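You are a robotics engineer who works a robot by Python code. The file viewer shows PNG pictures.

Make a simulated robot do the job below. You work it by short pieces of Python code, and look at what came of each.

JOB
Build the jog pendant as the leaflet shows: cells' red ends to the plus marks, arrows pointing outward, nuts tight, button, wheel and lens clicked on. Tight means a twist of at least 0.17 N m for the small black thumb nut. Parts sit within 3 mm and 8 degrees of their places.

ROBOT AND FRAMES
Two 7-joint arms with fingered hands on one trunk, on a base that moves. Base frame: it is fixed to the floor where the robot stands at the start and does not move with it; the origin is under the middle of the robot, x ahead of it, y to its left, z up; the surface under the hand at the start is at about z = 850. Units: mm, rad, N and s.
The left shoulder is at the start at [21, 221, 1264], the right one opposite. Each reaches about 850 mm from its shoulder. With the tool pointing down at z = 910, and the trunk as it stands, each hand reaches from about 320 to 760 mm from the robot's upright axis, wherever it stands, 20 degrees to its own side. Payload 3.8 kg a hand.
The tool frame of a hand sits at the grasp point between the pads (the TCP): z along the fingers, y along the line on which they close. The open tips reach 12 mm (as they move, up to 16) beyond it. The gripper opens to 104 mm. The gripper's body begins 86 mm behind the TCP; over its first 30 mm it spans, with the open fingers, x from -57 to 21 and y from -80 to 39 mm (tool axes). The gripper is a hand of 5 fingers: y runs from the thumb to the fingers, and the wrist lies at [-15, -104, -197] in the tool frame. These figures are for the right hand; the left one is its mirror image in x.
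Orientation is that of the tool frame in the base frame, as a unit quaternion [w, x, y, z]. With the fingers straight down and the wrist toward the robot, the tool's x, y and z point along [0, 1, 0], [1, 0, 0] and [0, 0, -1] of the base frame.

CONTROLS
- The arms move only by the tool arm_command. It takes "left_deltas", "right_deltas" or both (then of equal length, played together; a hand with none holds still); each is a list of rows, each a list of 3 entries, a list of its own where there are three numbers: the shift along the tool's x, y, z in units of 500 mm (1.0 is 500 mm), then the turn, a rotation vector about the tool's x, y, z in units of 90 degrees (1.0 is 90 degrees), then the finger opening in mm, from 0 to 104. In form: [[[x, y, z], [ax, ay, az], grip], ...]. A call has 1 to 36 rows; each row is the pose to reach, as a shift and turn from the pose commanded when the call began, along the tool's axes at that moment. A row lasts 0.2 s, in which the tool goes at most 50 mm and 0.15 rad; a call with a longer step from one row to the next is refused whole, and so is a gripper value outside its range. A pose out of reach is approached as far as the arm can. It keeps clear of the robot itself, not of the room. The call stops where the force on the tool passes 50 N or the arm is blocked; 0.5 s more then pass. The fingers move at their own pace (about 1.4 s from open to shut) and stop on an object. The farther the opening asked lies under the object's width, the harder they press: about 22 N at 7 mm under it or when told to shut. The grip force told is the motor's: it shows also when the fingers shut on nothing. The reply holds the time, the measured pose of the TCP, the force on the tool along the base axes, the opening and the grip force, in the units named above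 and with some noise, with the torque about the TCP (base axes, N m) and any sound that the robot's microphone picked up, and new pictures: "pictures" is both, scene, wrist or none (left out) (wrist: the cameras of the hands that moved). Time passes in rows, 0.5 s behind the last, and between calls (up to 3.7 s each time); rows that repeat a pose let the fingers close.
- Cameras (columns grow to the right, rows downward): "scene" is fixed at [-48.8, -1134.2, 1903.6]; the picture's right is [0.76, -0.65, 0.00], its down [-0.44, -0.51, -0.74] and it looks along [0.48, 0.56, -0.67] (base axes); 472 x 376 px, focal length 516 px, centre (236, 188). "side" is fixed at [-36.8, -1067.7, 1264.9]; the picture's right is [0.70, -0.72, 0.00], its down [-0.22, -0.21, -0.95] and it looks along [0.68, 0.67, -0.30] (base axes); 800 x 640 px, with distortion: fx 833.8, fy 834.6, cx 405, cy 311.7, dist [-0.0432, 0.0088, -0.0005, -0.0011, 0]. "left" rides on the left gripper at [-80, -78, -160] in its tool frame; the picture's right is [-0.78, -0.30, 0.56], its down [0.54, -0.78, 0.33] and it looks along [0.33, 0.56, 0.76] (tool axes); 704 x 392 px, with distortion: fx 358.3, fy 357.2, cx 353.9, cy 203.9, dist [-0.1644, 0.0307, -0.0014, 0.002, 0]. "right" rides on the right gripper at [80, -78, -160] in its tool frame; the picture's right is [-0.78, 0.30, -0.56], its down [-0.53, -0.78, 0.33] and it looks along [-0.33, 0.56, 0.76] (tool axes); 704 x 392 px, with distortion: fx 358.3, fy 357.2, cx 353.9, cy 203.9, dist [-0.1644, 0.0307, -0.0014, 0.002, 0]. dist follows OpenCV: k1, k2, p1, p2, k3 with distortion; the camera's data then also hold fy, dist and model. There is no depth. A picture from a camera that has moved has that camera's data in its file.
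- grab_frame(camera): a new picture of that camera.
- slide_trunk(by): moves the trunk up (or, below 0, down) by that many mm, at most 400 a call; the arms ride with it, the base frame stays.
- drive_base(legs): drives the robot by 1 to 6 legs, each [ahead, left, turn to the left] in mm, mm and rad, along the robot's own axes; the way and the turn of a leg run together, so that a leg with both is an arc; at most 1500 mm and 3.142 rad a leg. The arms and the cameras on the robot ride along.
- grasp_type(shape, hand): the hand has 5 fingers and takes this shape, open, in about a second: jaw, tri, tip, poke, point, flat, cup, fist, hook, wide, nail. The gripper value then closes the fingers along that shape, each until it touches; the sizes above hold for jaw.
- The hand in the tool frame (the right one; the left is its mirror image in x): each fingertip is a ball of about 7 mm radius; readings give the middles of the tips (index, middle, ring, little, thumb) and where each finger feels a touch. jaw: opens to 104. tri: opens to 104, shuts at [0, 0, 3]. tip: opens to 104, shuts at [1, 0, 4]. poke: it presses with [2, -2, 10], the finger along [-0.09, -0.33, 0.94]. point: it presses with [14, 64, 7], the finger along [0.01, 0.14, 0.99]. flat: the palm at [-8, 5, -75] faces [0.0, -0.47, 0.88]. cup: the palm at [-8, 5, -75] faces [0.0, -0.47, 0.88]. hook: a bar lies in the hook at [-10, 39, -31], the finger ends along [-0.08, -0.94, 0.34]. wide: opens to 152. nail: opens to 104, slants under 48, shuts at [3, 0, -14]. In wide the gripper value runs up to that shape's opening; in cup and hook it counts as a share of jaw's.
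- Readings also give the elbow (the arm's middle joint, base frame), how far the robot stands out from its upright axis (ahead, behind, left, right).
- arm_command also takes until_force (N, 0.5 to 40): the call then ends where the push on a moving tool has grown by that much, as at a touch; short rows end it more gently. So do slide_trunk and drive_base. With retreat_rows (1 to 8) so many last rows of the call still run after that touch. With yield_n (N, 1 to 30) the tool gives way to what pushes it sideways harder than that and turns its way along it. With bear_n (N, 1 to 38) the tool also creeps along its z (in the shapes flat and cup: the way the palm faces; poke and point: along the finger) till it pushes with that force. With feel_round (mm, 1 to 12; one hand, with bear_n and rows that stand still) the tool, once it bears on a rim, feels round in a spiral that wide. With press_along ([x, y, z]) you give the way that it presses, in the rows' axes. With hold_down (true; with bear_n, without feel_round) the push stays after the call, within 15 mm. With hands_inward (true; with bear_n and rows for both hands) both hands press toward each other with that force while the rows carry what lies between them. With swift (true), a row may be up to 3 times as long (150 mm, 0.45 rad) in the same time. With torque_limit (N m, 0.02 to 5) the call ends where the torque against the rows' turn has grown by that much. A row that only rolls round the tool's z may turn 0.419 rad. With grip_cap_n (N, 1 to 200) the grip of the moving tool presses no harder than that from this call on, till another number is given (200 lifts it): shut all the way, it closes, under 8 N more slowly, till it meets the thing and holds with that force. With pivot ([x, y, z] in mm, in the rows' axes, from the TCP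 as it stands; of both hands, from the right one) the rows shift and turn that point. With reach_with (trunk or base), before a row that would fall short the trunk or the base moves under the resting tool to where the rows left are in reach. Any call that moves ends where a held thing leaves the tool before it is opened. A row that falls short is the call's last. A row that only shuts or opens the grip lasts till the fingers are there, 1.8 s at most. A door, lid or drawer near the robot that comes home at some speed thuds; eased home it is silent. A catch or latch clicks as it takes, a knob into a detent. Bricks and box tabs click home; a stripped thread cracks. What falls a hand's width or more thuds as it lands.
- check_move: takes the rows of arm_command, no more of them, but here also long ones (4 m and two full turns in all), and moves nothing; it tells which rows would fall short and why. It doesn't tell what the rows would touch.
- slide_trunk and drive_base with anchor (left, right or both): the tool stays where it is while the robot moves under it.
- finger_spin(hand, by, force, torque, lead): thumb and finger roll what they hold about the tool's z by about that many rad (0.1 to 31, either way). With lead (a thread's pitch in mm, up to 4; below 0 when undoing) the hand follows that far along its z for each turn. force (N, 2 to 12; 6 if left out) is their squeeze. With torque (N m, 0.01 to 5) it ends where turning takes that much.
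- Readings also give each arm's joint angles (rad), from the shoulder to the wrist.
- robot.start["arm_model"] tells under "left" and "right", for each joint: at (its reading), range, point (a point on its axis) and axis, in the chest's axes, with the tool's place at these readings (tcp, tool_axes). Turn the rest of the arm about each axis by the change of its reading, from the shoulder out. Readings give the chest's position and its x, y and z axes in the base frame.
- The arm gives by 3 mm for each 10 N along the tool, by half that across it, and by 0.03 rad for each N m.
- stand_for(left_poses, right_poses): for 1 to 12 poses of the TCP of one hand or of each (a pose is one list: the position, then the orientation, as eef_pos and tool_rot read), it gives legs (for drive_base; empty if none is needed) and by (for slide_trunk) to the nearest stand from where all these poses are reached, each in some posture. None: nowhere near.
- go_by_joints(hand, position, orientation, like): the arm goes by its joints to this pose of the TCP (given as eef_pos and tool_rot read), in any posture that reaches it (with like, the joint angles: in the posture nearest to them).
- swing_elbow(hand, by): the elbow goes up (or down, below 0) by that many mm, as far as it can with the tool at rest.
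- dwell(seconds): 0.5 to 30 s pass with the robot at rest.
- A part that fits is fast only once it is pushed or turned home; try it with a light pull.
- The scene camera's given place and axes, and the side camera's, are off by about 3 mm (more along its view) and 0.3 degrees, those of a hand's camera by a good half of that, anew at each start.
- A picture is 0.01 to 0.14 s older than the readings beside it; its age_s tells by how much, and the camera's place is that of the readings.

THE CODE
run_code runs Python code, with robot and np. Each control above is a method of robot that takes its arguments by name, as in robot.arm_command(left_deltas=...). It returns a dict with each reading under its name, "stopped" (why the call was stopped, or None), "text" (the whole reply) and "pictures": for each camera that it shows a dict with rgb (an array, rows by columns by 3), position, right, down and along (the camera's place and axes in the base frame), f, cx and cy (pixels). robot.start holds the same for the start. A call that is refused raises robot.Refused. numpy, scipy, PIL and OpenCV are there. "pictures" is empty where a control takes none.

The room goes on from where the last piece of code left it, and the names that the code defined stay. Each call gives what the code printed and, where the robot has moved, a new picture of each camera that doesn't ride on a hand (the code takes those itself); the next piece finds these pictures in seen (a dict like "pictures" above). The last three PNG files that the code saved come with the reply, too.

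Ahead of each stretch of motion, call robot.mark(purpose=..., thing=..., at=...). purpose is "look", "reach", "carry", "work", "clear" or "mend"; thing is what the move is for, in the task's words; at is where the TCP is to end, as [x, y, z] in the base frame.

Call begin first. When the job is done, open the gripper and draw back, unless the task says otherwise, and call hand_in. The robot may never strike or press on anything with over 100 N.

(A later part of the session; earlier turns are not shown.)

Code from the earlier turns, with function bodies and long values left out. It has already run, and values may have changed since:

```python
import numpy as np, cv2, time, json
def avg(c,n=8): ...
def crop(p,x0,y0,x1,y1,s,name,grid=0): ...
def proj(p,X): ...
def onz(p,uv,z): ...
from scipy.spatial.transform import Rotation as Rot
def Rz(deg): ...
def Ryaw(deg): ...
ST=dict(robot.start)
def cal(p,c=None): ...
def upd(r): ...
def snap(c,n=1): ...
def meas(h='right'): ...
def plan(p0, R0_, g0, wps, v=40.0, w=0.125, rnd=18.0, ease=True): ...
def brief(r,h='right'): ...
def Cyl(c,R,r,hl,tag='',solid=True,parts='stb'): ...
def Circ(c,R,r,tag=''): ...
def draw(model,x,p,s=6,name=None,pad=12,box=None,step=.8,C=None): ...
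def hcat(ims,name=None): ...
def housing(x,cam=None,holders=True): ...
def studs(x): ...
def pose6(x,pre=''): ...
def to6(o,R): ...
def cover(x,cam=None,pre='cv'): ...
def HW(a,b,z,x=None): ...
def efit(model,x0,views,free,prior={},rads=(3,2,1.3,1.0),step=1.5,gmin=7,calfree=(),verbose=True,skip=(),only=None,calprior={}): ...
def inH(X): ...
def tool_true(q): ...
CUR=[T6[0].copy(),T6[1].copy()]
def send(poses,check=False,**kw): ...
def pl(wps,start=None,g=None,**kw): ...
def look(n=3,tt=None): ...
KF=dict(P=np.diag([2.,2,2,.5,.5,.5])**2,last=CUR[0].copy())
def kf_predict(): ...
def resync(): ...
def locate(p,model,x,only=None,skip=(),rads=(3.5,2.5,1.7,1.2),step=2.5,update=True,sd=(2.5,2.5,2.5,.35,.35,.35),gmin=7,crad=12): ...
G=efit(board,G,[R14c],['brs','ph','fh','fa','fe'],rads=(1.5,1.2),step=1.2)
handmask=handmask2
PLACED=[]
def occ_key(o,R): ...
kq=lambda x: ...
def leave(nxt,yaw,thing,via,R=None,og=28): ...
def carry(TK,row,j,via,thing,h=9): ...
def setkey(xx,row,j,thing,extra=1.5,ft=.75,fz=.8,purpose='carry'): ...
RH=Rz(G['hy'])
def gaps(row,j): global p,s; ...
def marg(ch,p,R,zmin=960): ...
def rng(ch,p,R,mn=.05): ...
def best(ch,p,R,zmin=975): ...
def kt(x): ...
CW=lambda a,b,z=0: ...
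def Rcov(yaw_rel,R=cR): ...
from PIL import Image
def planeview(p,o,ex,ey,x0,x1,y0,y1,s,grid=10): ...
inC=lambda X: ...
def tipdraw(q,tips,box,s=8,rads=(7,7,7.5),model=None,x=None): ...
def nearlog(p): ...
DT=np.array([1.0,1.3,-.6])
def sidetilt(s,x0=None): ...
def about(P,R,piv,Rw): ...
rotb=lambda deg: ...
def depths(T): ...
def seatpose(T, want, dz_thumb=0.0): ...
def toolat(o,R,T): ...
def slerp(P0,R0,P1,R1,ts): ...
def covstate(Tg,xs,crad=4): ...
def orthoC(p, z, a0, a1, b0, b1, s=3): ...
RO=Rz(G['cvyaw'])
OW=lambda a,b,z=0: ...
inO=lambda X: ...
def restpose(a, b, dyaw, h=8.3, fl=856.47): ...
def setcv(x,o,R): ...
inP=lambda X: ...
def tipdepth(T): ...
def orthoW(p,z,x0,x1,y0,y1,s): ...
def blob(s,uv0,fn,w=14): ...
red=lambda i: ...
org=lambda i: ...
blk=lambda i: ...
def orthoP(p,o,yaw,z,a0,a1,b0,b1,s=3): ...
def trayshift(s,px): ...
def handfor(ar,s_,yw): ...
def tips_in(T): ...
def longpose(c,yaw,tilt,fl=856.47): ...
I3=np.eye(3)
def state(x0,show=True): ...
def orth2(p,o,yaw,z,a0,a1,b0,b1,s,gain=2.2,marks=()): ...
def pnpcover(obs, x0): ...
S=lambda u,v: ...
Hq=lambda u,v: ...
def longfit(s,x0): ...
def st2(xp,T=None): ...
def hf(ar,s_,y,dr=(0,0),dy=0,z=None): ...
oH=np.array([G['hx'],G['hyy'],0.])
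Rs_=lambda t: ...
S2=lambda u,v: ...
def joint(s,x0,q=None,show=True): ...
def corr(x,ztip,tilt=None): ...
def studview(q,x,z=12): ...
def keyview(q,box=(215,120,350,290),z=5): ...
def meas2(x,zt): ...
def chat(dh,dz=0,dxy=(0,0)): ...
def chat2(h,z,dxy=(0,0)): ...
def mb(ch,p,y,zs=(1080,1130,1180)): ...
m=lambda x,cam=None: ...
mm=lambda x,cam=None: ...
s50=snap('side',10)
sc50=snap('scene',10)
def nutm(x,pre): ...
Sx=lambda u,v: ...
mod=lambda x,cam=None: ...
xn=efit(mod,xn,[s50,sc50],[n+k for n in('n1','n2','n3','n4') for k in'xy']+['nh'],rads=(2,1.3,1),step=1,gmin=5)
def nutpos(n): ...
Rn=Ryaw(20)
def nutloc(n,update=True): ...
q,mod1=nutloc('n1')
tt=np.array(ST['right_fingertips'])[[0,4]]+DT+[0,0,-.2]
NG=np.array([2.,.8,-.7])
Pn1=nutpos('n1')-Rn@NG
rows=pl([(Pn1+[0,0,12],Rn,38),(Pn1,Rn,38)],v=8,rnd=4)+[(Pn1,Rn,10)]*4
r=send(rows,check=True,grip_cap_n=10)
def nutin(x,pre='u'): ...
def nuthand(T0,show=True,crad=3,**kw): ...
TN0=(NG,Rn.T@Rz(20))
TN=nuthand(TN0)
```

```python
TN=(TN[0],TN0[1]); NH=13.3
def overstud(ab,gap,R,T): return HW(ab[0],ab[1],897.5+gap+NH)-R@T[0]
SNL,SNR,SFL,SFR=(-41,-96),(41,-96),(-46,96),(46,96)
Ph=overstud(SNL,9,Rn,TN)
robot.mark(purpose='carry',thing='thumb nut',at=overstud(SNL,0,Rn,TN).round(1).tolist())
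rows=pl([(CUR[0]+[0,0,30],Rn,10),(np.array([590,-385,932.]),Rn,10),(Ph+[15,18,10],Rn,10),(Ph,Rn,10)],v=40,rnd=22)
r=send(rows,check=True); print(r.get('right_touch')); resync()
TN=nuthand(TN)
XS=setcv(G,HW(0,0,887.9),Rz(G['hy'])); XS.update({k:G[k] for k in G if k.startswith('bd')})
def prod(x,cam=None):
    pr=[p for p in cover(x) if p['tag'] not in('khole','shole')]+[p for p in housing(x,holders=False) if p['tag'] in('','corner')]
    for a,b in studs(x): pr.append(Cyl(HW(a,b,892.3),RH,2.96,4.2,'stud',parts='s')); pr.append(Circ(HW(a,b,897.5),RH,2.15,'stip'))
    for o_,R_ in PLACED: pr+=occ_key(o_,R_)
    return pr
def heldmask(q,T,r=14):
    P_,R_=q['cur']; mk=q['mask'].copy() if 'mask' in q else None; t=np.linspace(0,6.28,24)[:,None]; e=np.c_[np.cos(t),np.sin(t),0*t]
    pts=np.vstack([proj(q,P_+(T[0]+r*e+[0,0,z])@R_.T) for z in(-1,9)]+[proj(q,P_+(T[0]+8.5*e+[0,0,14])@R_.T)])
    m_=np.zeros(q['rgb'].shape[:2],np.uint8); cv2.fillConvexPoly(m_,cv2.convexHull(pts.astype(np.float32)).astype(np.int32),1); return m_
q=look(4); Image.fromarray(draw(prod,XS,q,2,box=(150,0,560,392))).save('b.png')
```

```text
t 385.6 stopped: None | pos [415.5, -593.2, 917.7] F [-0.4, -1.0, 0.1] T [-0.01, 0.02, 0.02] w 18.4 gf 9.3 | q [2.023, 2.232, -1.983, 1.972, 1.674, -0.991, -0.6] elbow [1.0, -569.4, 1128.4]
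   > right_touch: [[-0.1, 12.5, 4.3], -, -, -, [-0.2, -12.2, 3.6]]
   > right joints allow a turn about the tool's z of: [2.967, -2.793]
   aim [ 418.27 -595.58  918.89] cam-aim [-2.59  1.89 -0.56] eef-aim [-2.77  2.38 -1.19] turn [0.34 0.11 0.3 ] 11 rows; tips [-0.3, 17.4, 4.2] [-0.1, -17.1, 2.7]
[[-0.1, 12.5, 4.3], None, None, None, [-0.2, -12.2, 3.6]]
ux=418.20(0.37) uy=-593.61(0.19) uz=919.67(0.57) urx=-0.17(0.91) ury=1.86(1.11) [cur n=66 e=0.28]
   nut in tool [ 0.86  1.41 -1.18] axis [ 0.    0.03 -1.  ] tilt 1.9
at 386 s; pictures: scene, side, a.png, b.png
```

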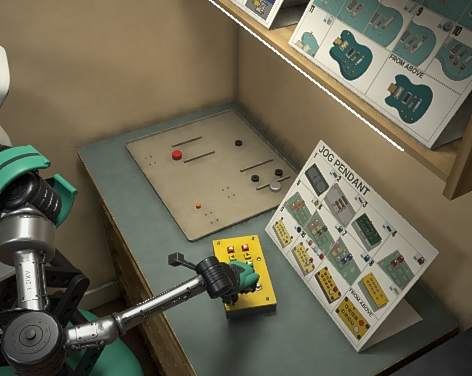

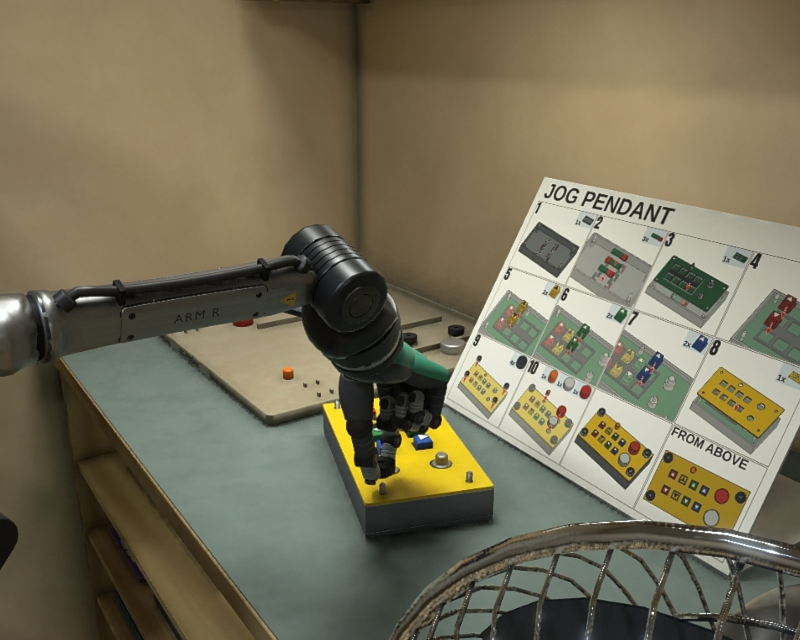

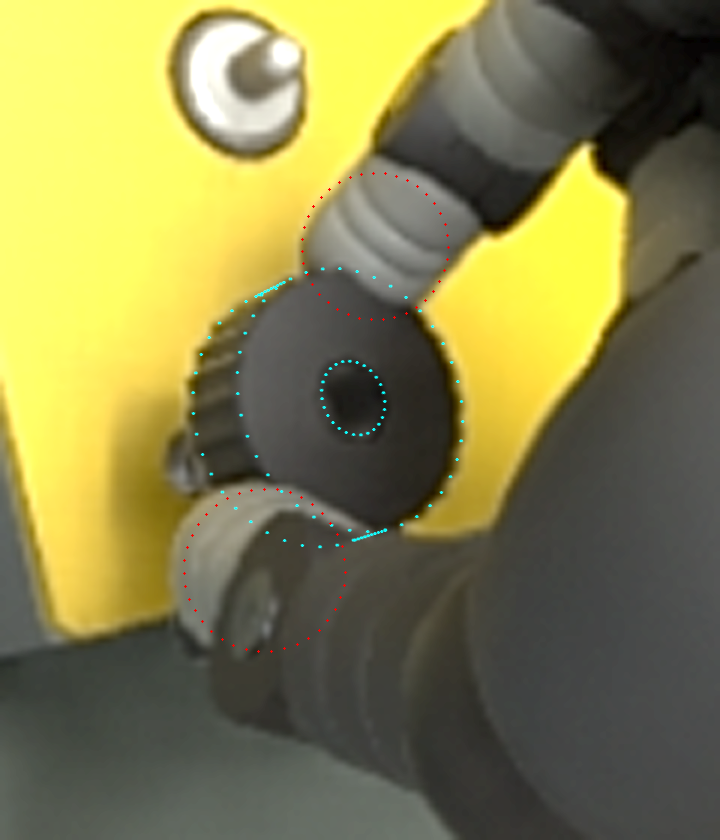

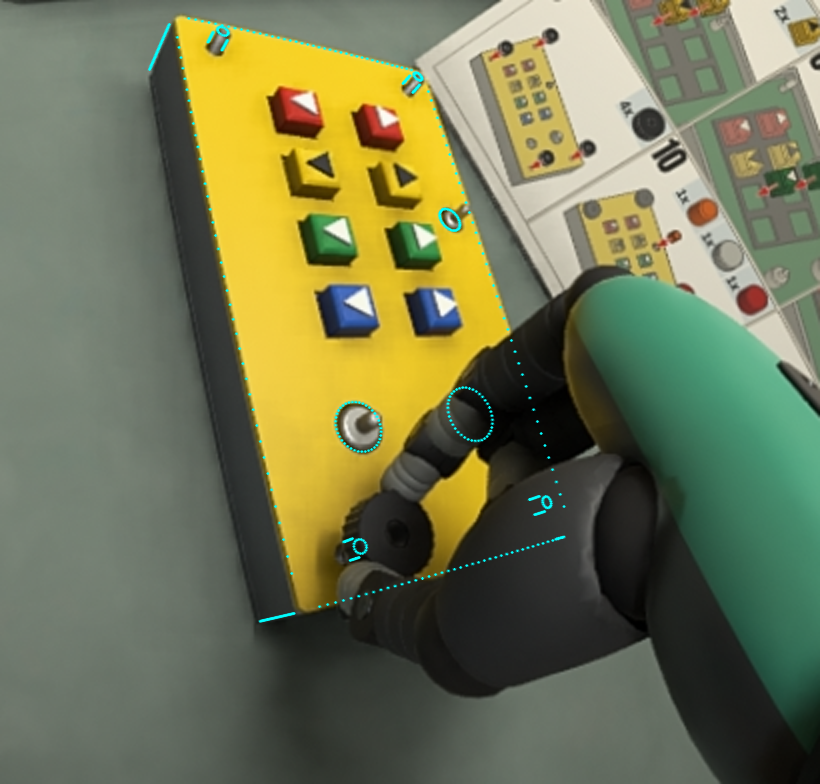

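```python
def ploc(T=None,r=14,update=True,crad=6,model=prod,show=True):
    q=look(5)
    if T is not None: q['mask']=q['mask']|(heldmask(q,T,r)>0)
    q=locate(q,model,XS,update=update,crad=crad,step=2)
    if show: Image.fromarray(draw(model,XS,q,2.4,box=(150,0,560,392))).save('b.png')
    return q
TN=(np.array([.95,1.42,-.9]),TN0[1])
q=ploc(TN); Tt=q['T']
def nutoff(Tt,T,ab): 
    b=Tt[0]+Tt[1]@(T[0]+[0,0,NH]); d=b-HW(ab[0],ab[1],897.5); print('   nut bottom - stud tip',d.round(2)); return d
d=nutoff(Tt,TN,SNL)
s=snap('side',6); o_=Tt[0]+Tt[1]@TN[0]; xu=dict(xn,**{'u'+k:float(v) for k,v in to6(o_,I3).items()})
mm=lambda x,cam=None:nutin(x)+[Cyl(o_-[0,0,10.6],I3,7,2.7,'hub')]+[p for p in prod(XS) if p['tag'] in('stud','stip')]
hcat([draw(mm,xu,s,14,box=(355,440,410,500))],'a.png');
```

```text
[v95 n=222 e=0.14]
   cal v95 [ 1.06 -0.14  1.28  0.09 -0.35 -0.11] sd [0.34 0.57 0.37 0.12 0.08 0.05]
   true-aim [ 1.03  0.19 -0.88] turn [0.17 0.23 0.25]
   nut bottom - stud tip [-0.12  0.93  7.7 ]
at 386 s; pictures: b.png, a.png
```

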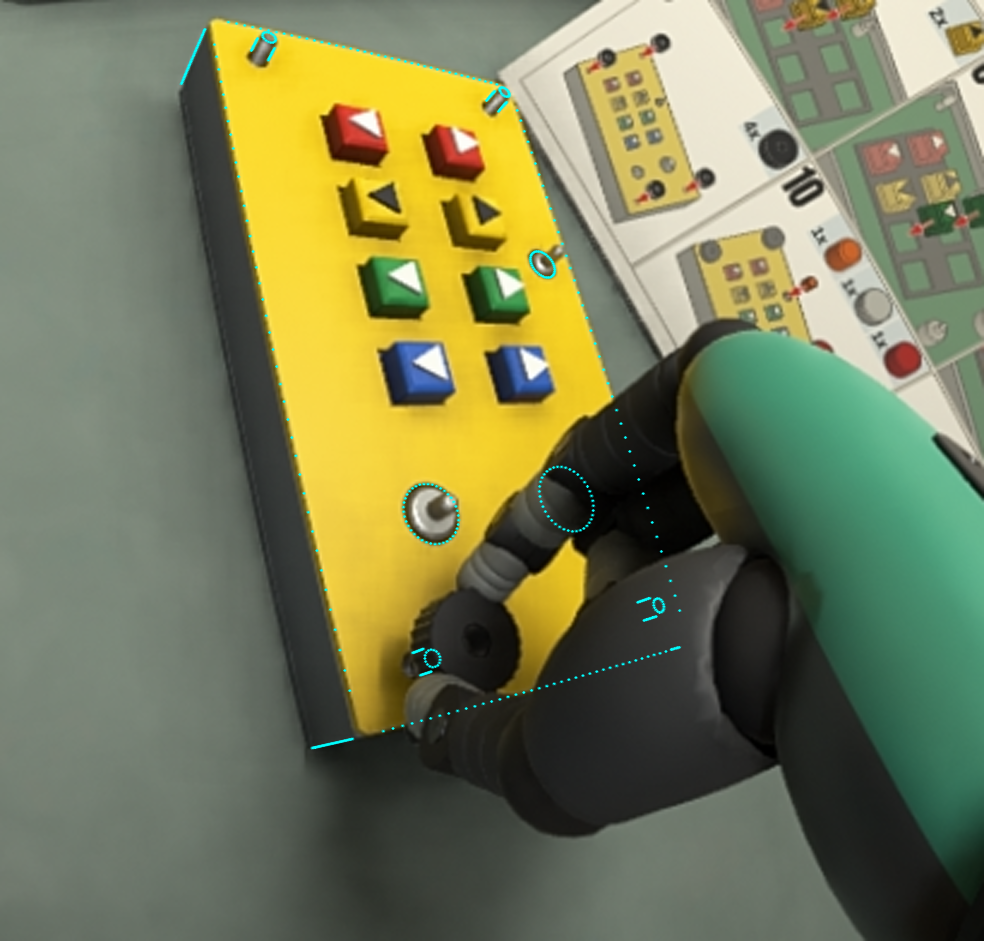

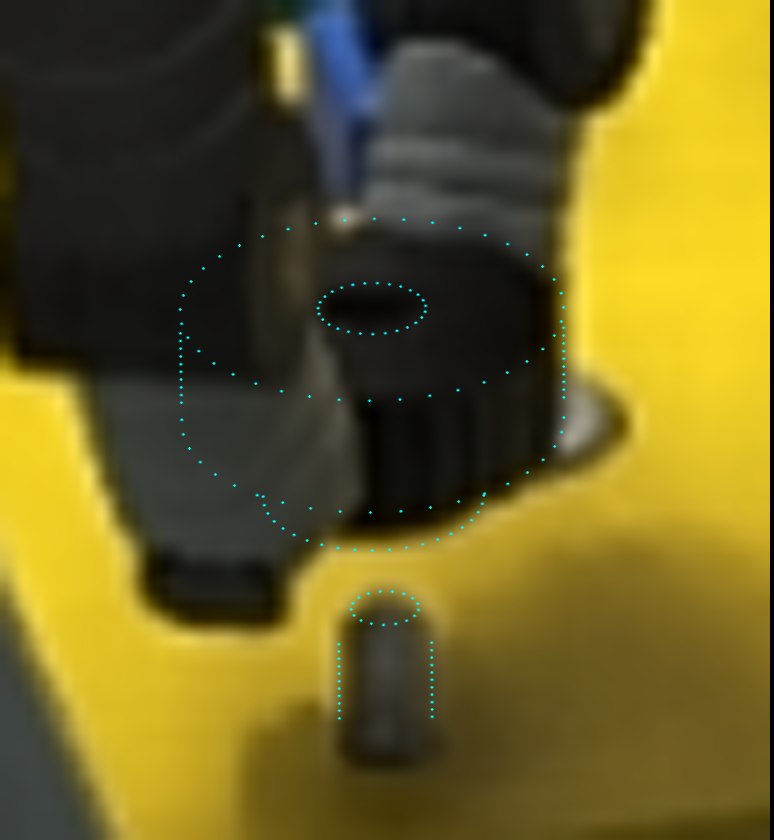

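```python
Pc=overstud(SNL,0,Rn,TN); print(Pc-CUR[0])
rows=[(Pc+[0,0,z],Rn,10) for z in(5.5,3,1.5,0,-1.5,-3,-4.5,-6,-7.5)]
r=send(rows,until_force=2.5); print(r.get('right_touch'))
def nutcheck(ab,T):
    T1=nuthand(T,show=False,verbose=False); T1=(T1[0],T[1])
    q=ploc(T1,show=False); Tt=q['T']; d=nutoff(Tt,T1,ab)
    s=snap('side',6); o_=Tt[0]+Tt[1]@T1[0]; xu=dict(xn,**{'u'+k:float(v) for k,v in to6(o_,I3).items()})
    mm=lambda x,cam=None:nutin(x)+[Cyl(o_-[0,0,10.6],I3,7,2.7,'hub')]+[p for p in prod(XS) if p['tag'] in('stud','stip')]
    u=proj(s,HW(*ab,897.5)).round().astype(int)
    hcat([draw(mm,xu,s,12,box=(u[0]-28,u[1]-35,u[0]+28,u[1]+22)),draw(mm,xu,q,5,box=(290,200,410,340))],'a.png'); return T1,d
TN1,d=nutcheck(SNL,TN)
```

```text
[ 0.07 -0.88 -7.7 ]
t 388.3 stopped: stopped in row 9 (right hand): the force on the tool changed by as much as was asked; the commanded pose now lies on the row's line, as far along as the tool got | pos [416.9, -593.3, 903.5] F [0.7, -0.4, 2.0] T [0.01, -0.02, 0.0] w 18.4 gf 10.2 | q [2.019, 2.224, -2.023, 1.955, 1.672, -0.953, -0.618] elbow [6.1, -568.9, 1132.0]
   > right_touch: [[-0.1, 13.1, 4.4], -, -, -, [0.2, -11.5, 1.8]]
   > right joints allow a turn about the tool's z of: [2.967, -2.793]
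   > stopped in row 9 (right hand): the force on the tool changed by as much as was asked; the commanded pose now lies on the row's line, as far along as the tool got
   aim [ 418.27 -595.59  902.4 ] cam-aim [-1.72  1.1  -0.14] eef-aim [-1.37  2.29  1.1 ] turn [0.31 0.05 0.3 ] 9 rows; tips [-0.3, 17.4, 4.2] [-0.1, -17.1, 2.7]
[[-0.1, 13.1, 4.4], None, None, None, [0.2, -11.5, 1.8]]
   nut in tool [ 0.98  1.51 -1.31] axis [ 0.01  0.02 -1.  ] tilt 1.4
 [v96 n=186 e=0.14]
   cal v96 [ 3.43 -0.29  0.7  -0.06 -0.34 -0.08] sd [0.36 0.59 0.42 0.13 0.09 0.05]
   true-aim [ 1.72 -1.47  0.84] turn [0.11 0.31 0.14]
   nut bottom - stud tip [ 0.18  0.3  -5.78]
at 388 s; pictures: scene, side, a.png
```

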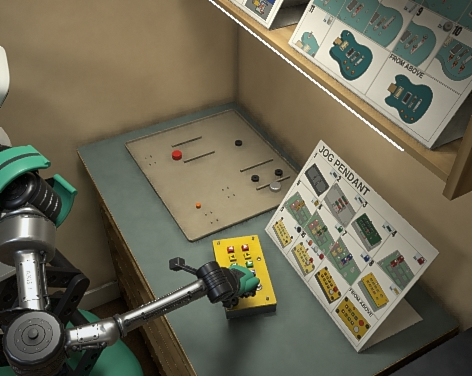

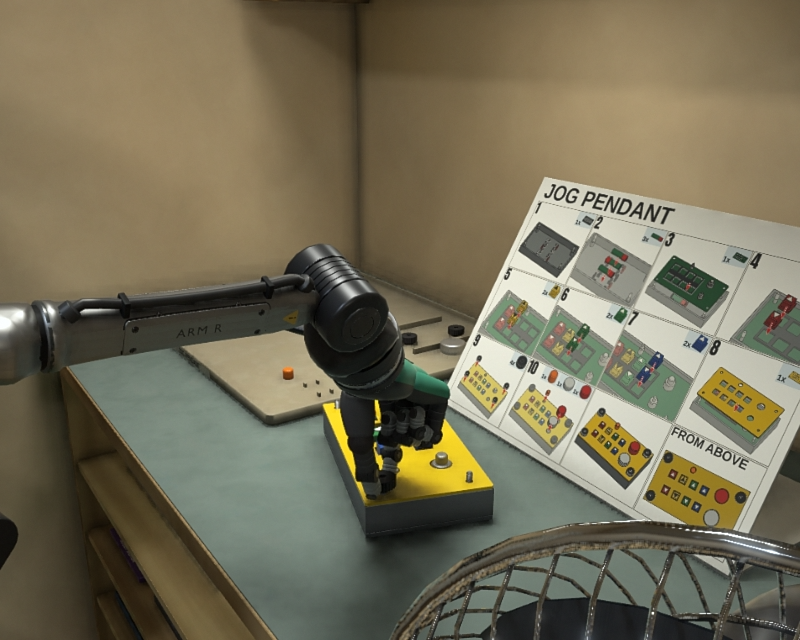

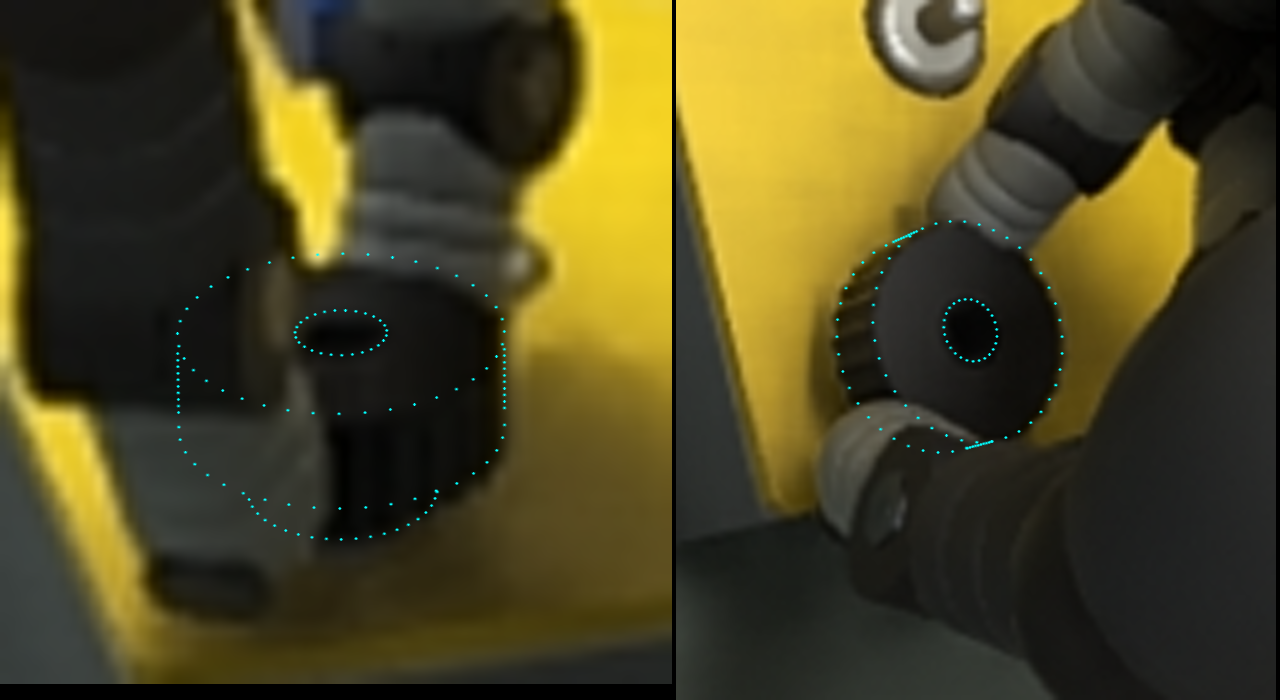

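```python
robot.mark(purpose='work',thing='thumb nut',at=(CUR[0]-[0,0,4]).round(1).tolist())
def spin(**kw):
    z0=np.array(ST['right_eef_pos']); r=upd(robot.finger_spin(hand='right',**kw)); brief(r); print('   moved',np.array(r['right_eef_pos'])-z0, r['right_fingertips'][0],r['right_fingertips'][4])
    p,R=meas(); print('   turn',np.degrees(Rot.from_matrix(R@CUR[1].T).as_rotvec()))
    return r
r=spin(by=12.6,force=6,torque=.1,lead=1.0)
def nutside(ab,z0,s=None,show=True):
    s=snap('side',8) if s is None else s
    xu=dict(xn,**{'u'+k:float(v) for k,v in to6(HW(*ab,z0),I3).items()}); return xu,s
q=look(5); s=snap('side',6); u=proj(s,HW(*SNL,897.5)).round().astype(int)
hcat([crop(s,u[0]-28,u[1]-35,u[0]+28,u[1]+22,12,'t_.jpg'),crop(q,290,200,410,340,5,'t_.jpg')],'a.png');
```

```text
t 424.3 stopped: None | pos [414.9, -592.9, 900.9] F [-0.1, 0.6, -0.9] T [0.02, -0.03, -0.04] w 23.2 gf 0.0 | q [2.019, 2.225, -2.028, 1.953, 1.672, -0.948, -0.621] elbow [6.7, -569.8, 1129.7]
   > fingers rolled: 12.636
   > strokes: 18
   moved [-2.   0.4 -2.6] [9.2, 20.0, 3.5] [-9.0, -19.7, 3.0]
   turn [0.43 0.04 0.28]
at 424 s; pictures: scene, side, a.png
```

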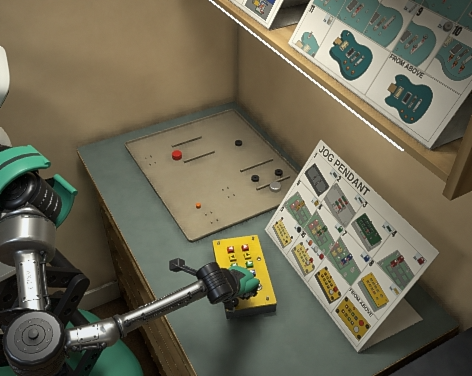

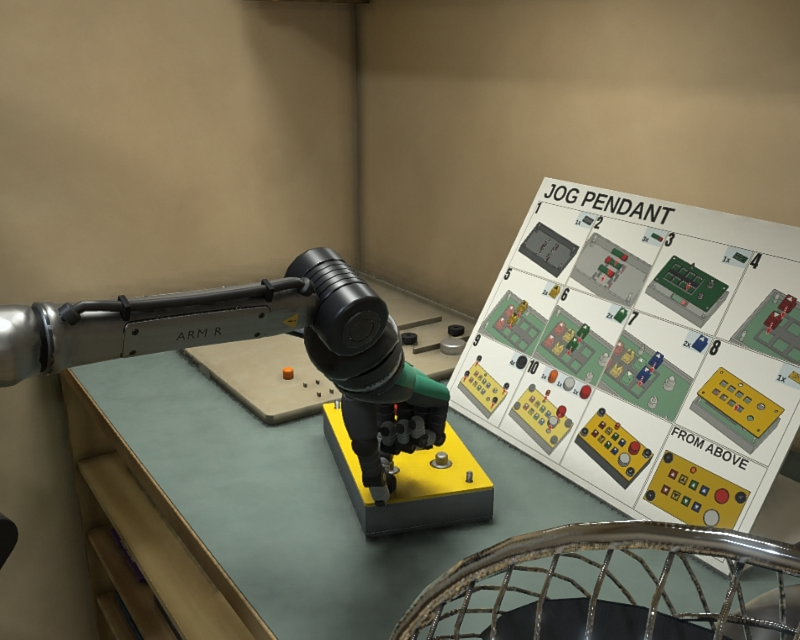

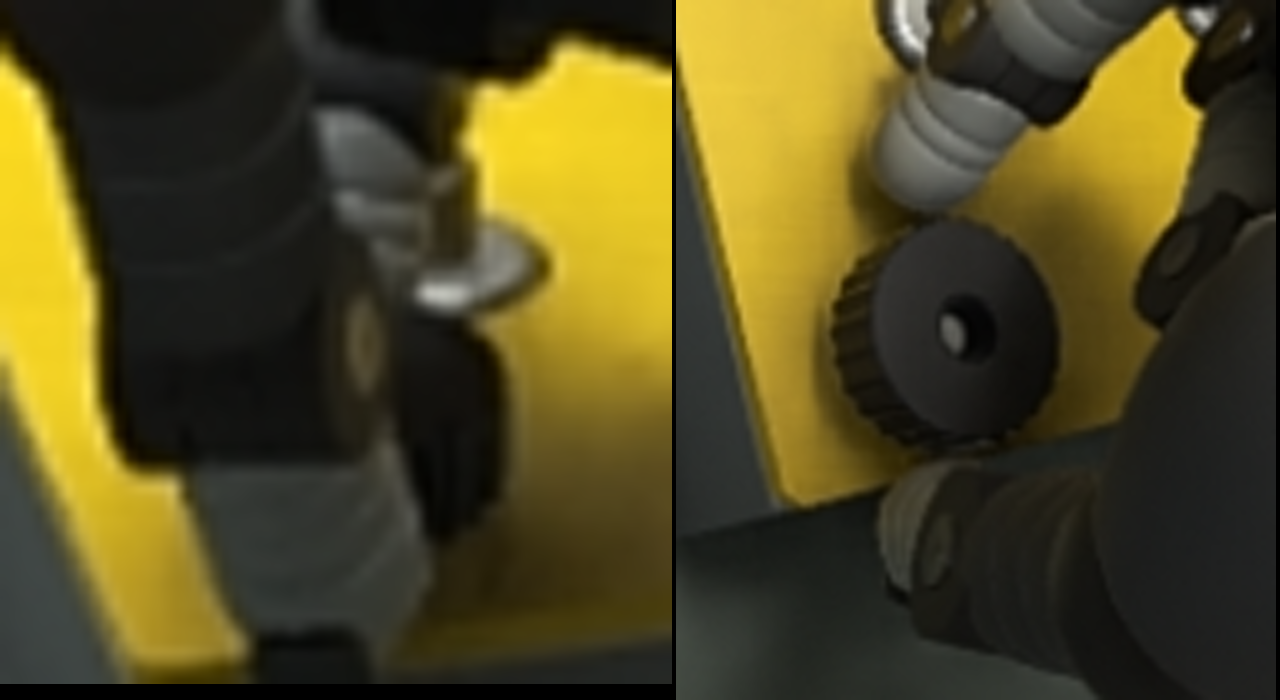

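```python
def nutz(ab,z0,T=None,show=True):
    q=look(5); q['mask']=q['mask']|(heldmask(q,(np.array([1,1.4,-1.]),),15)>0)
    q=locate(q,prod,XS,update=False,crad=6,step=2); q['mask']=handmask(q,q['T'][:2],ST['right_fingertips'])
    xu=dict(xn,**{'u'+k:float(v) for k,v in to6(HW(*ab,z0),I3).items()}); m_=lambda x,cam=None:nutin(x)
    xu=efit(m_,xu,[q],['uz','ux','uy'],prior={'ux':.15,'uy':.15},rads=(3,2,1.2),step=1,gmin=4)
    print('   nut top %.2f; in tool'%xu['uz'],(q['T'][1].T@(pose6(xu,'u')[0]-q['T'][0])).round(2),'TCP',q['T'][0].round(1))
    if show: Image.fromarray(draw(m_,xu,q,5,box=(290,200,410,340))).save('a.png')
    return xu['uz'],q
z,q=nutz(SNL,903)
```

```text
[v97 n=166 e=0.15]
   cal v97 [-0.04  1.32  1.77 -0.04 -0.39 -0.01] sd [0.38 0.66 0.48 0.14 0.1  0.06]
   true-aim [-0.43 -0.5  -2.53] turn [0.18 0.32 0.11]
uz=902.22(0.24) ux=419.31(0.13) uy=-594.17(0.09) [v97 n=90 e=0.29]
   nut top 902.22; in tool [ 1.16  1.79 -1.03] TCP [ 418.  -595.9  901.2]
at 424 s; pictures: a.png
```

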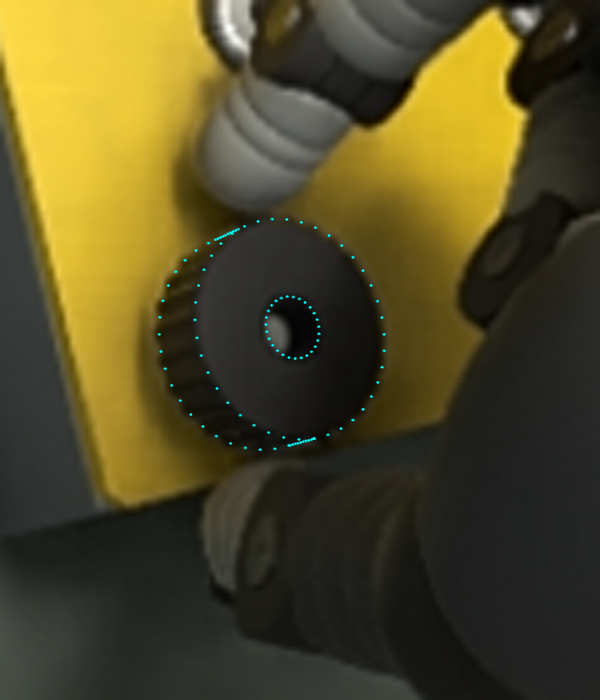

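```python
CUR[0]=q['T'][0].copy(); KF['last']=CUR[0].copy()
r=spin(by=12,force=8,torque=.24,lead=1.0); print(r['text'])
s=snap('side',6); x_=efit(cover,XS,[s],['cvx','cvy','cvyaw'],rads=(2,1.2,1),step=1.5,skip=('khole','shole'))
q=look(5); u=proj(s,HW(*SNL,897.5)).round().astype(int)
hcat([crop(s,u[0]-28,u[1]-35,u[0]+28,u[1]+22,12,'t_.jpg'),crop(q,290,200,410,340,5,'t_.jpg')],'a.png');
```

```text
t 486.9 stopped: it turns too hard, or the strokes slip, at about 0.18 N m | pos [431.1, -604.1, 899.0] F [-1.5, 0.0, 1.7] T [0.03, -0.03, 0.0] w 32.8 gf 0.1 | q [1.648, 2.072, -1.869, 1.855, 1.99, -0.745, -0.827] elbow [31.4, -591.9, 1193.5]
   > right_mean force: [0.59, -0.38, 1.49]
   > right_touch: [[3.1, 23.2, 11.8], -, -, -, -]
   > fingers rolled: 9.338
   > strokes: 12
   > stopped: it turns too hard, or the strokes slip, at about 0.18 N m
   moved [ 16.2 -11.2  -1.9] [-0.3, 22.7, 3.7] [0.4, -24.3, 3.1]
   turn [ 0.69 -1.3   3.86]
time_s: 486.9
left_eef_pos: [261.5, 116.5, 693.2]
left_tool_rot: [0.185, 0.088, 0.936, -0.286]
left_force: [0.8, 0.9, 0.2]
left_mean force: [-0.17, -0.05, -0.09]
left_ft_torque: [0.02, 0.0, 0.02]
left_grip_width: 15.4
left_grip_force: 0.0
left_shape: jaw
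left_fingertips: [[-5.7, 13.2, 3.6], [10.8, 15.4, 3.9], [26.8, 15.1, 0.5], [43.5, 17.0, -12.0], [0.3, -14.7, 3.1]]
left_joint angles: [-0.942, 0.244, -0.044, 2.278, -0.033, -0.834, 1.719]
left_elbow: [-139.3, 180.9, 1027.5]
right_eef_pos: [431.1, -604.1, 899.0]
right_tool_rot: [0.005, 0.547, 0.837, 0.011]
right_force: [-1.5, 0.0, 1.7]
right_mean force: [0.59, -0.38, 1.49]
right_ft_torque: [0.03, -0.03, 0.0]
right_grip_width: 32.8
right_grip_force: 0.1
right_shape: tip
right_fingertips: [[-0.3, 22.7, 3.7], [-7.5, -3.5, -46.5], [-25.1, -6.9, -55.3], [-35.8, -8.7, -62.2], [0.4, -24.3, 3.1]]
right_touch: [[3.1, 23.2, 11.8], -, -, -, -]
right_joint angles: [1.648, 2.072, -1.869, 1.855, 1.99, -0.745, -0.827]
right_elbow: [31.4, -591.9, 1193.5]
trunk travel left (down, up): [-274.0, 182.0]
robot x, y, heading: [78.0, -96.9, 0.07]
stands out: [364.0, 386.0, 350.0, 640.0]
chest position: [71.9, -94.5, 1202.0]
chest axes: [[0.9936, 0.0705, -0.0882], [-0.0708, 0.9975, -0.0001], [0.088, 0.0063, 0.9961]]
fingers rolled: 9.338
strokes: 12
stopped: it turns too hard, or the strokes slip, at about 0.18 N m
cvx=502.26(0.14) cvy=-531.93(0.15) cvyaw=-31.28(0.11) [side n=178 e=0.20]
at 487 s; pictures: scene, side, a.png
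```

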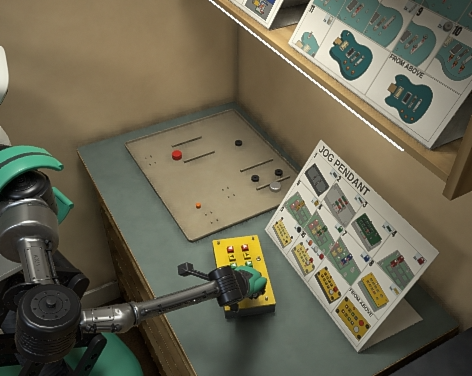

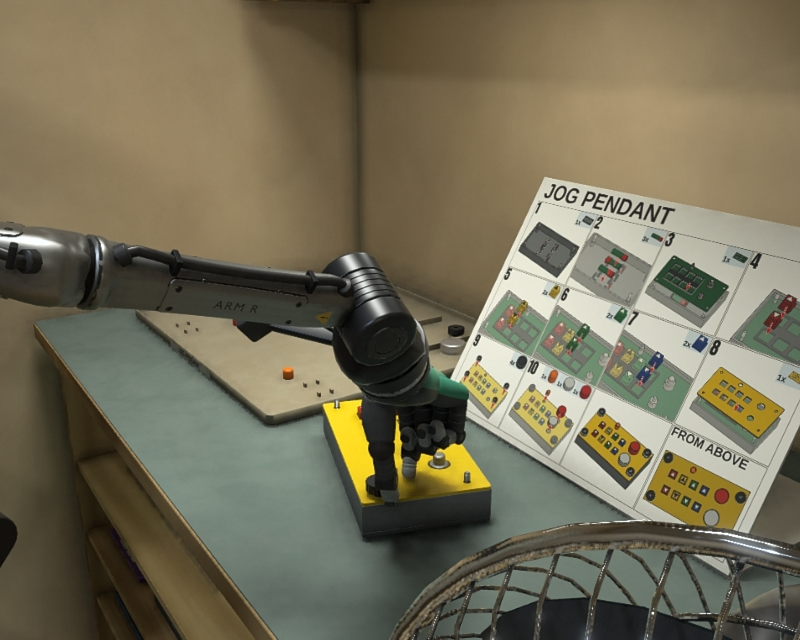

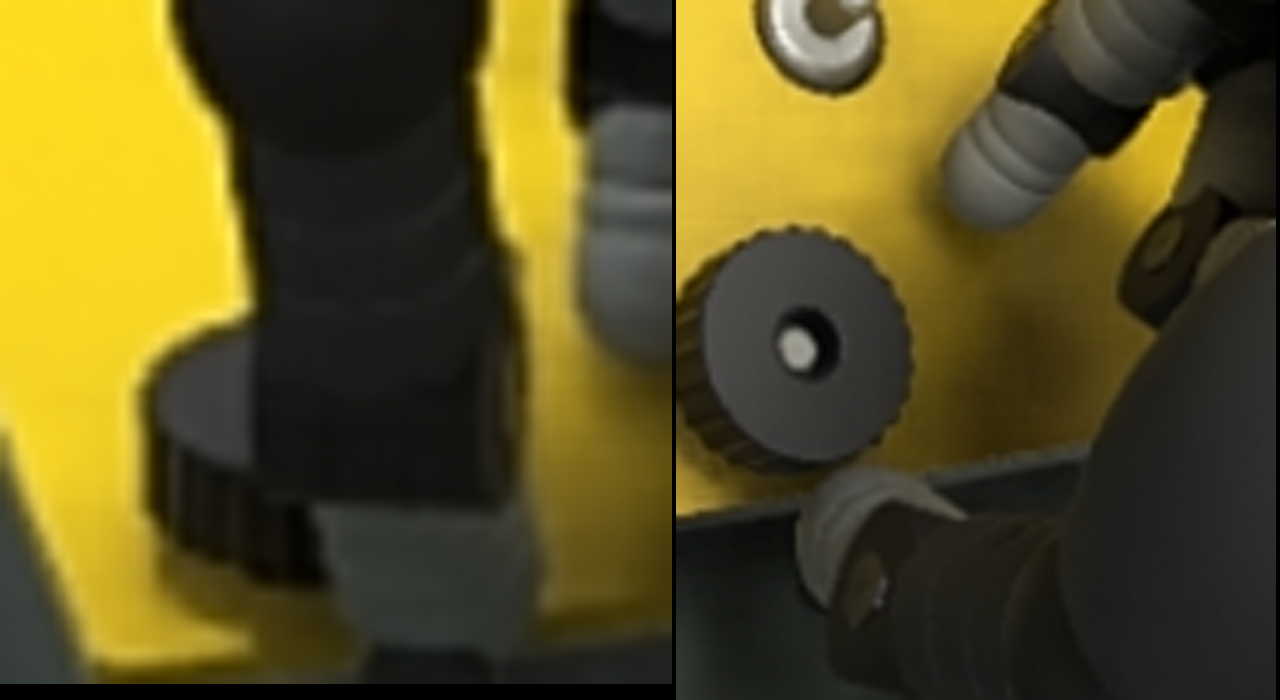

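```python
import inspect
print({k:round(float(v),2) for k,v in XS.items() if k in('hx','hyy','hy','cvx','cvy','cvz','cvyaw','cvrx','cvry','bdx','bdy','bdz','bdyaw')})
print(type(PLACED),PLACED if len(str(PLACED))<1500 else str(PLACED)[:1500])
s=snap('side',6); sc=snap('scene',4); p=avg('right',4)
Image.fromarray(s['rgb'].astype(np.uint8)).save('a.png')
Image.fromarray(p['rgb'].astype(np.uint8)).resize((1408,784),Image.LANCZOS).save('b.png')
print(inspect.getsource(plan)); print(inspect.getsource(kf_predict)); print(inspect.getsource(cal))
```

```text
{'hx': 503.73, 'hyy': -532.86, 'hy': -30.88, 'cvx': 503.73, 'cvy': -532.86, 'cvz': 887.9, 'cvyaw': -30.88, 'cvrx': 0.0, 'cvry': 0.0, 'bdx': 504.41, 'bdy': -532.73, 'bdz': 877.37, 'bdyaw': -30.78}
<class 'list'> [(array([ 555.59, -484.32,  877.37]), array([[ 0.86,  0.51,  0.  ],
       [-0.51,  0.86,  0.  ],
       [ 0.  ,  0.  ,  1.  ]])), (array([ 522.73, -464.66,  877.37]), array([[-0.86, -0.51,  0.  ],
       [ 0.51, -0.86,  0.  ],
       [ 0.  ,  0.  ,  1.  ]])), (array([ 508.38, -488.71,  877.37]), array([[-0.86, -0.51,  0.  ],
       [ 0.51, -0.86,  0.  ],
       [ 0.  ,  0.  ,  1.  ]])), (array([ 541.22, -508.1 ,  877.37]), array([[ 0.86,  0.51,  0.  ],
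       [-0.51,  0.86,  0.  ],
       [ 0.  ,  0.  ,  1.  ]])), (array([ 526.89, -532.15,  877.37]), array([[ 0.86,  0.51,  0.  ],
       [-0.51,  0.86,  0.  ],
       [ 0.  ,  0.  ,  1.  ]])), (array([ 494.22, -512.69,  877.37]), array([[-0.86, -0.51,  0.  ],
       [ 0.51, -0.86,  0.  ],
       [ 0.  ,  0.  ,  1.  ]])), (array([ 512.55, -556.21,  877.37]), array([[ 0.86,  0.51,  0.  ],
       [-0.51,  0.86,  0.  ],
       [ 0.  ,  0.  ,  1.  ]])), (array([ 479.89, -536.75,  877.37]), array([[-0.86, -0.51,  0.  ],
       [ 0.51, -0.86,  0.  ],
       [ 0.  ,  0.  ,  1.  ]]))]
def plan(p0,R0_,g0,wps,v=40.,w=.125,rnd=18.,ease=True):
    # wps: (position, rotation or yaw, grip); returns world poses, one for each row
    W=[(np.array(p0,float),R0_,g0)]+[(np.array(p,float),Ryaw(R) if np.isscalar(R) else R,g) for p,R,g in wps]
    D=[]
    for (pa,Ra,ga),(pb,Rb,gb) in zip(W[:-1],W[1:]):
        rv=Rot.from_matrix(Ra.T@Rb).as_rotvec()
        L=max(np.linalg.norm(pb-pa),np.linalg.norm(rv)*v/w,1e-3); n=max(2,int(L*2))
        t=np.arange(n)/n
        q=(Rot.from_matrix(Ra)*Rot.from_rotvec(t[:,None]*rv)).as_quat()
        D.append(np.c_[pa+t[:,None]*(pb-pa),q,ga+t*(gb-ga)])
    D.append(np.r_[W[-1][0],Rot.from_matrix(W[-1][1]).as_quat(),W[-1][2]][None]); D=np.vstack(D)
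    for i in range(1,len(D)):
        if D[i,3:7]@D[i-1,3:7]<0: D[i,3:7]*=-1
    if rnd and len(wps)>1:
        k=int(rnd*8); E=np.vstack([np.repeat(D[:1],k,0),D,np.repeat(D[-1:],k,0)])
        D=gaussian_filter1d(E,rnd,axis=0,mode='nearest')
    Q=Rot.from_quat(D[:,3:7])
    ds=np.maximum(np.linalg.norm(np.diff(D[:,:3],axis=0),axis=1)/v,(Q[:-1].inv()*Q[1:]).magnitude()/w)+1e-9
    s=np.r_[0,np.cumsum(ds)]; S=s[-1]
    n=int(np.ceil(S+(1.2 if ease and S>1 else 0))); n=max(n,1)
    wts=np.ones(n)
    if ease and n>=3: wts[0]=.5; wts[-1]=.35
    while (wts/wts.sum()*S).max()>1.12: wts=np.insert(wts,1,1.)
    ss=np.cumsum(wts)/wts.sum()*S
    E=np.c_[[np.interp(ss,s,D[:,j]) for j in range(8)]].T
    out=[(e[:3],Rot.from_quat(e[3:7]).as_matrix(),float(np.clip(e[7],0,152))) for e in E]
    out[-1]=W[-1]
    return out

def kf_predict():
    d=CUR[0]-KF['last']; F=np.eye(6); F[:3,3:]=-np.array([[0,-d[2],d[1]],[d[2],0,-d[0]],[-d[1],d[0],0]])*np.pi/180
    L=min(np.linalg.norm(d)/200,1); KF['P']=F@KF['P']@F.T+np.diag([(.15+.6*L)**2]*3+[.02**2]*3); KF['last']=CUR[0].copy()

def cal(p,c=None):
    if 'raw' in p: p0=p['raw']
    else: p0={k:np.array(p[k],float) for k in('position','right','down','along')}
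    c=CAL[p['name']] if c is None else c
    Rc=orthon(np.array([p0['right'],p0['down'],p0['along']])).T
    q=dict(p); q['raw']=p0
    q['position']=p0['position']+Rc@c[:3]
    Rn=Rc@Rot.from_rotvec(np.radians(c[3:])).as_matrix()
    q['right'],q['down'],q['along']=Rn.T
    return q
at 487 s; pictures: a.png, b.png
```

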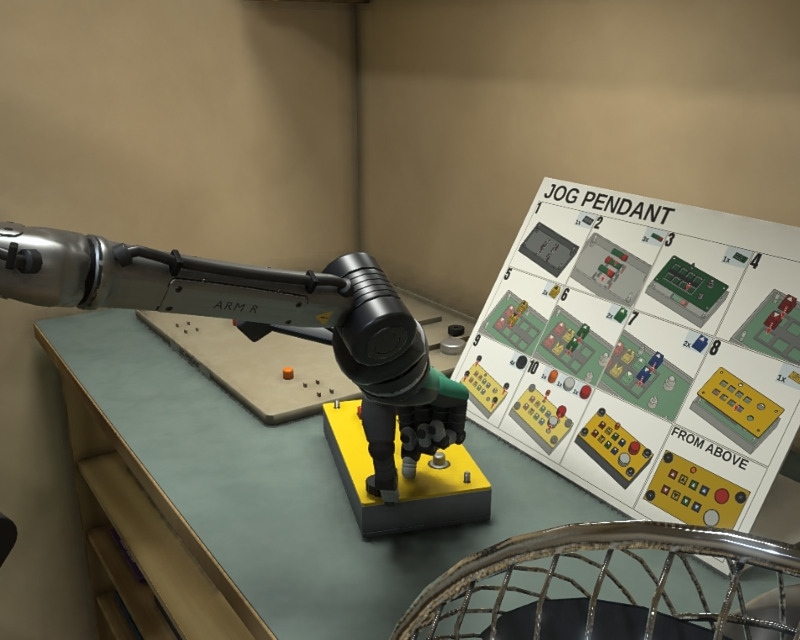

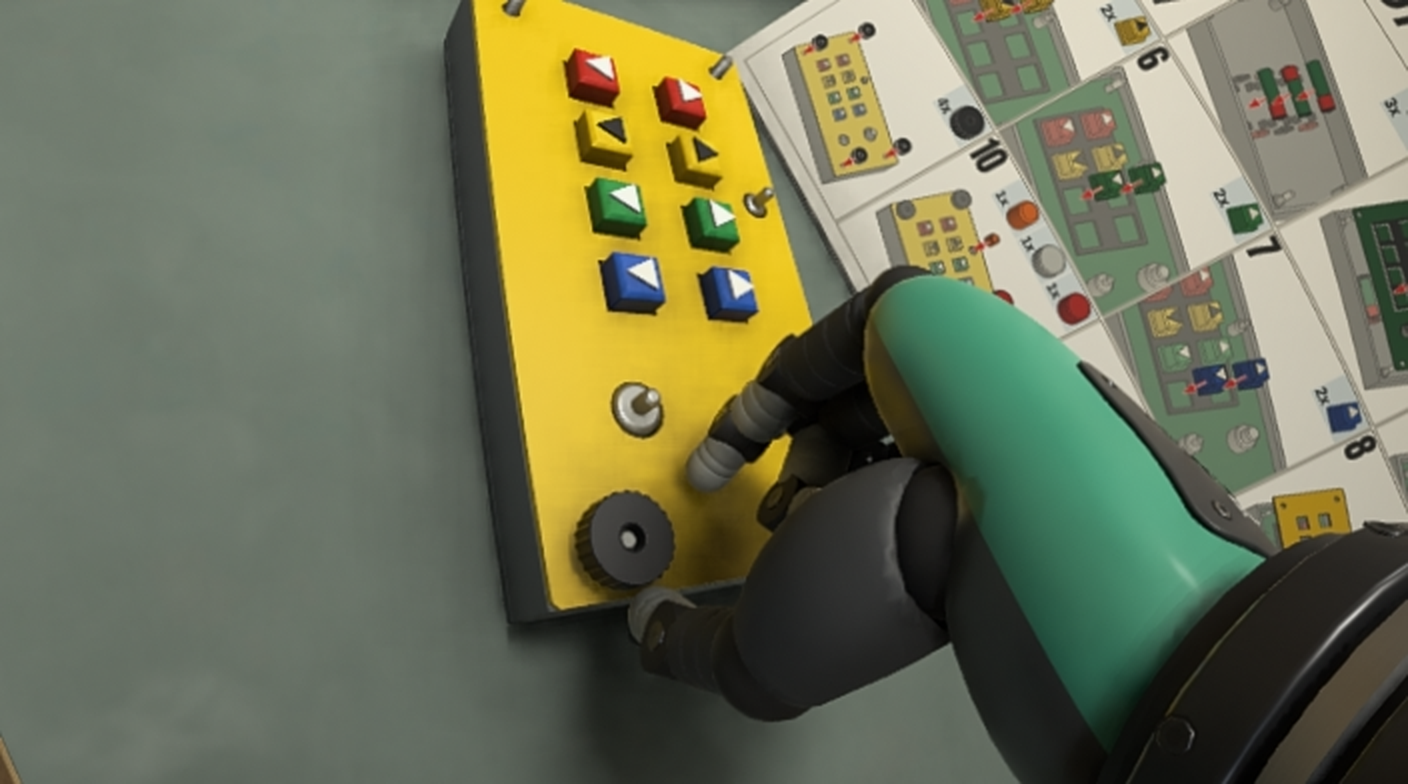

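```python
G0=dict(G); PL0=[(inH(o),Rz(G['hy']).T@R) for o,R in PLACED]
print(oH,RH)
def sethouse(hx,hyy,hy):
    global RH,oH,PLACED
    G['hx'],G['hyy'],G['hy']=hx,hyy,hy; RH=Rz(hy); oH=np.array([hx,hyy,oH[2]])
    XS.update(hx=hx,hyy=hyy,hy=hy,cvx=hx,cvy=hyy,cvyaw=hy)
    PLACED[:]=[(HW(*o),RH@R) for o,R in PL0]
def prodH(x,cam=None):
    y=dict(x,cvx=x['hx'],cvy=x['hyy'],cvyaw=x['hy']); R=Rz(x['hy'])
    pr=[p for p in cover(y) if p['tag'] not in('khole','shole')]+[p for p in housing(y,holders=False) if p['tag'] in('','corner')]
    for a,b in studs(x): pr.append(Cyl(HW(a,b,892.3,x),R,2.96,4.2,'stud',parts='s')); pr.append(Circ(HW(a,b,897.5,x),R,2.15,'stip'))
    for o_,R_ in PL0: pr+=occ_key(HW(*o_,x),R@R_)
    return pr
s=snap('side',10)
m=np.zeros(s['rgb'].shape[:2],bool); m[380:506,358:472]=True; m[400:425,358:400]=True; s['mask']=m
x1=efit(prodH,dict(XS,hx=502.3,hyy=-531.9,hy=-31.3),[s],['hx','hyy','hy'],rads=(2.5,2,1.3,1),step=1.5)
hcat([draw(prodH,XS,s,5,box=(310,385,505,550)),draw(prodH,x1,s,5,box=(310,385,505,550))],'a.png')
```

```text
[ 503.73 -532.86    0.  ] [[ 0.86  0.51  0.  ]
 [-0.51  0.86 -0.  ]
 [-0.    0.    1.  ]]
hx=502.39(0.21) hyy=-532.04(0.23) hy=-31.49(0.05) [side n=137 e=0.20]
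at 487 s; pictures: a.png
```

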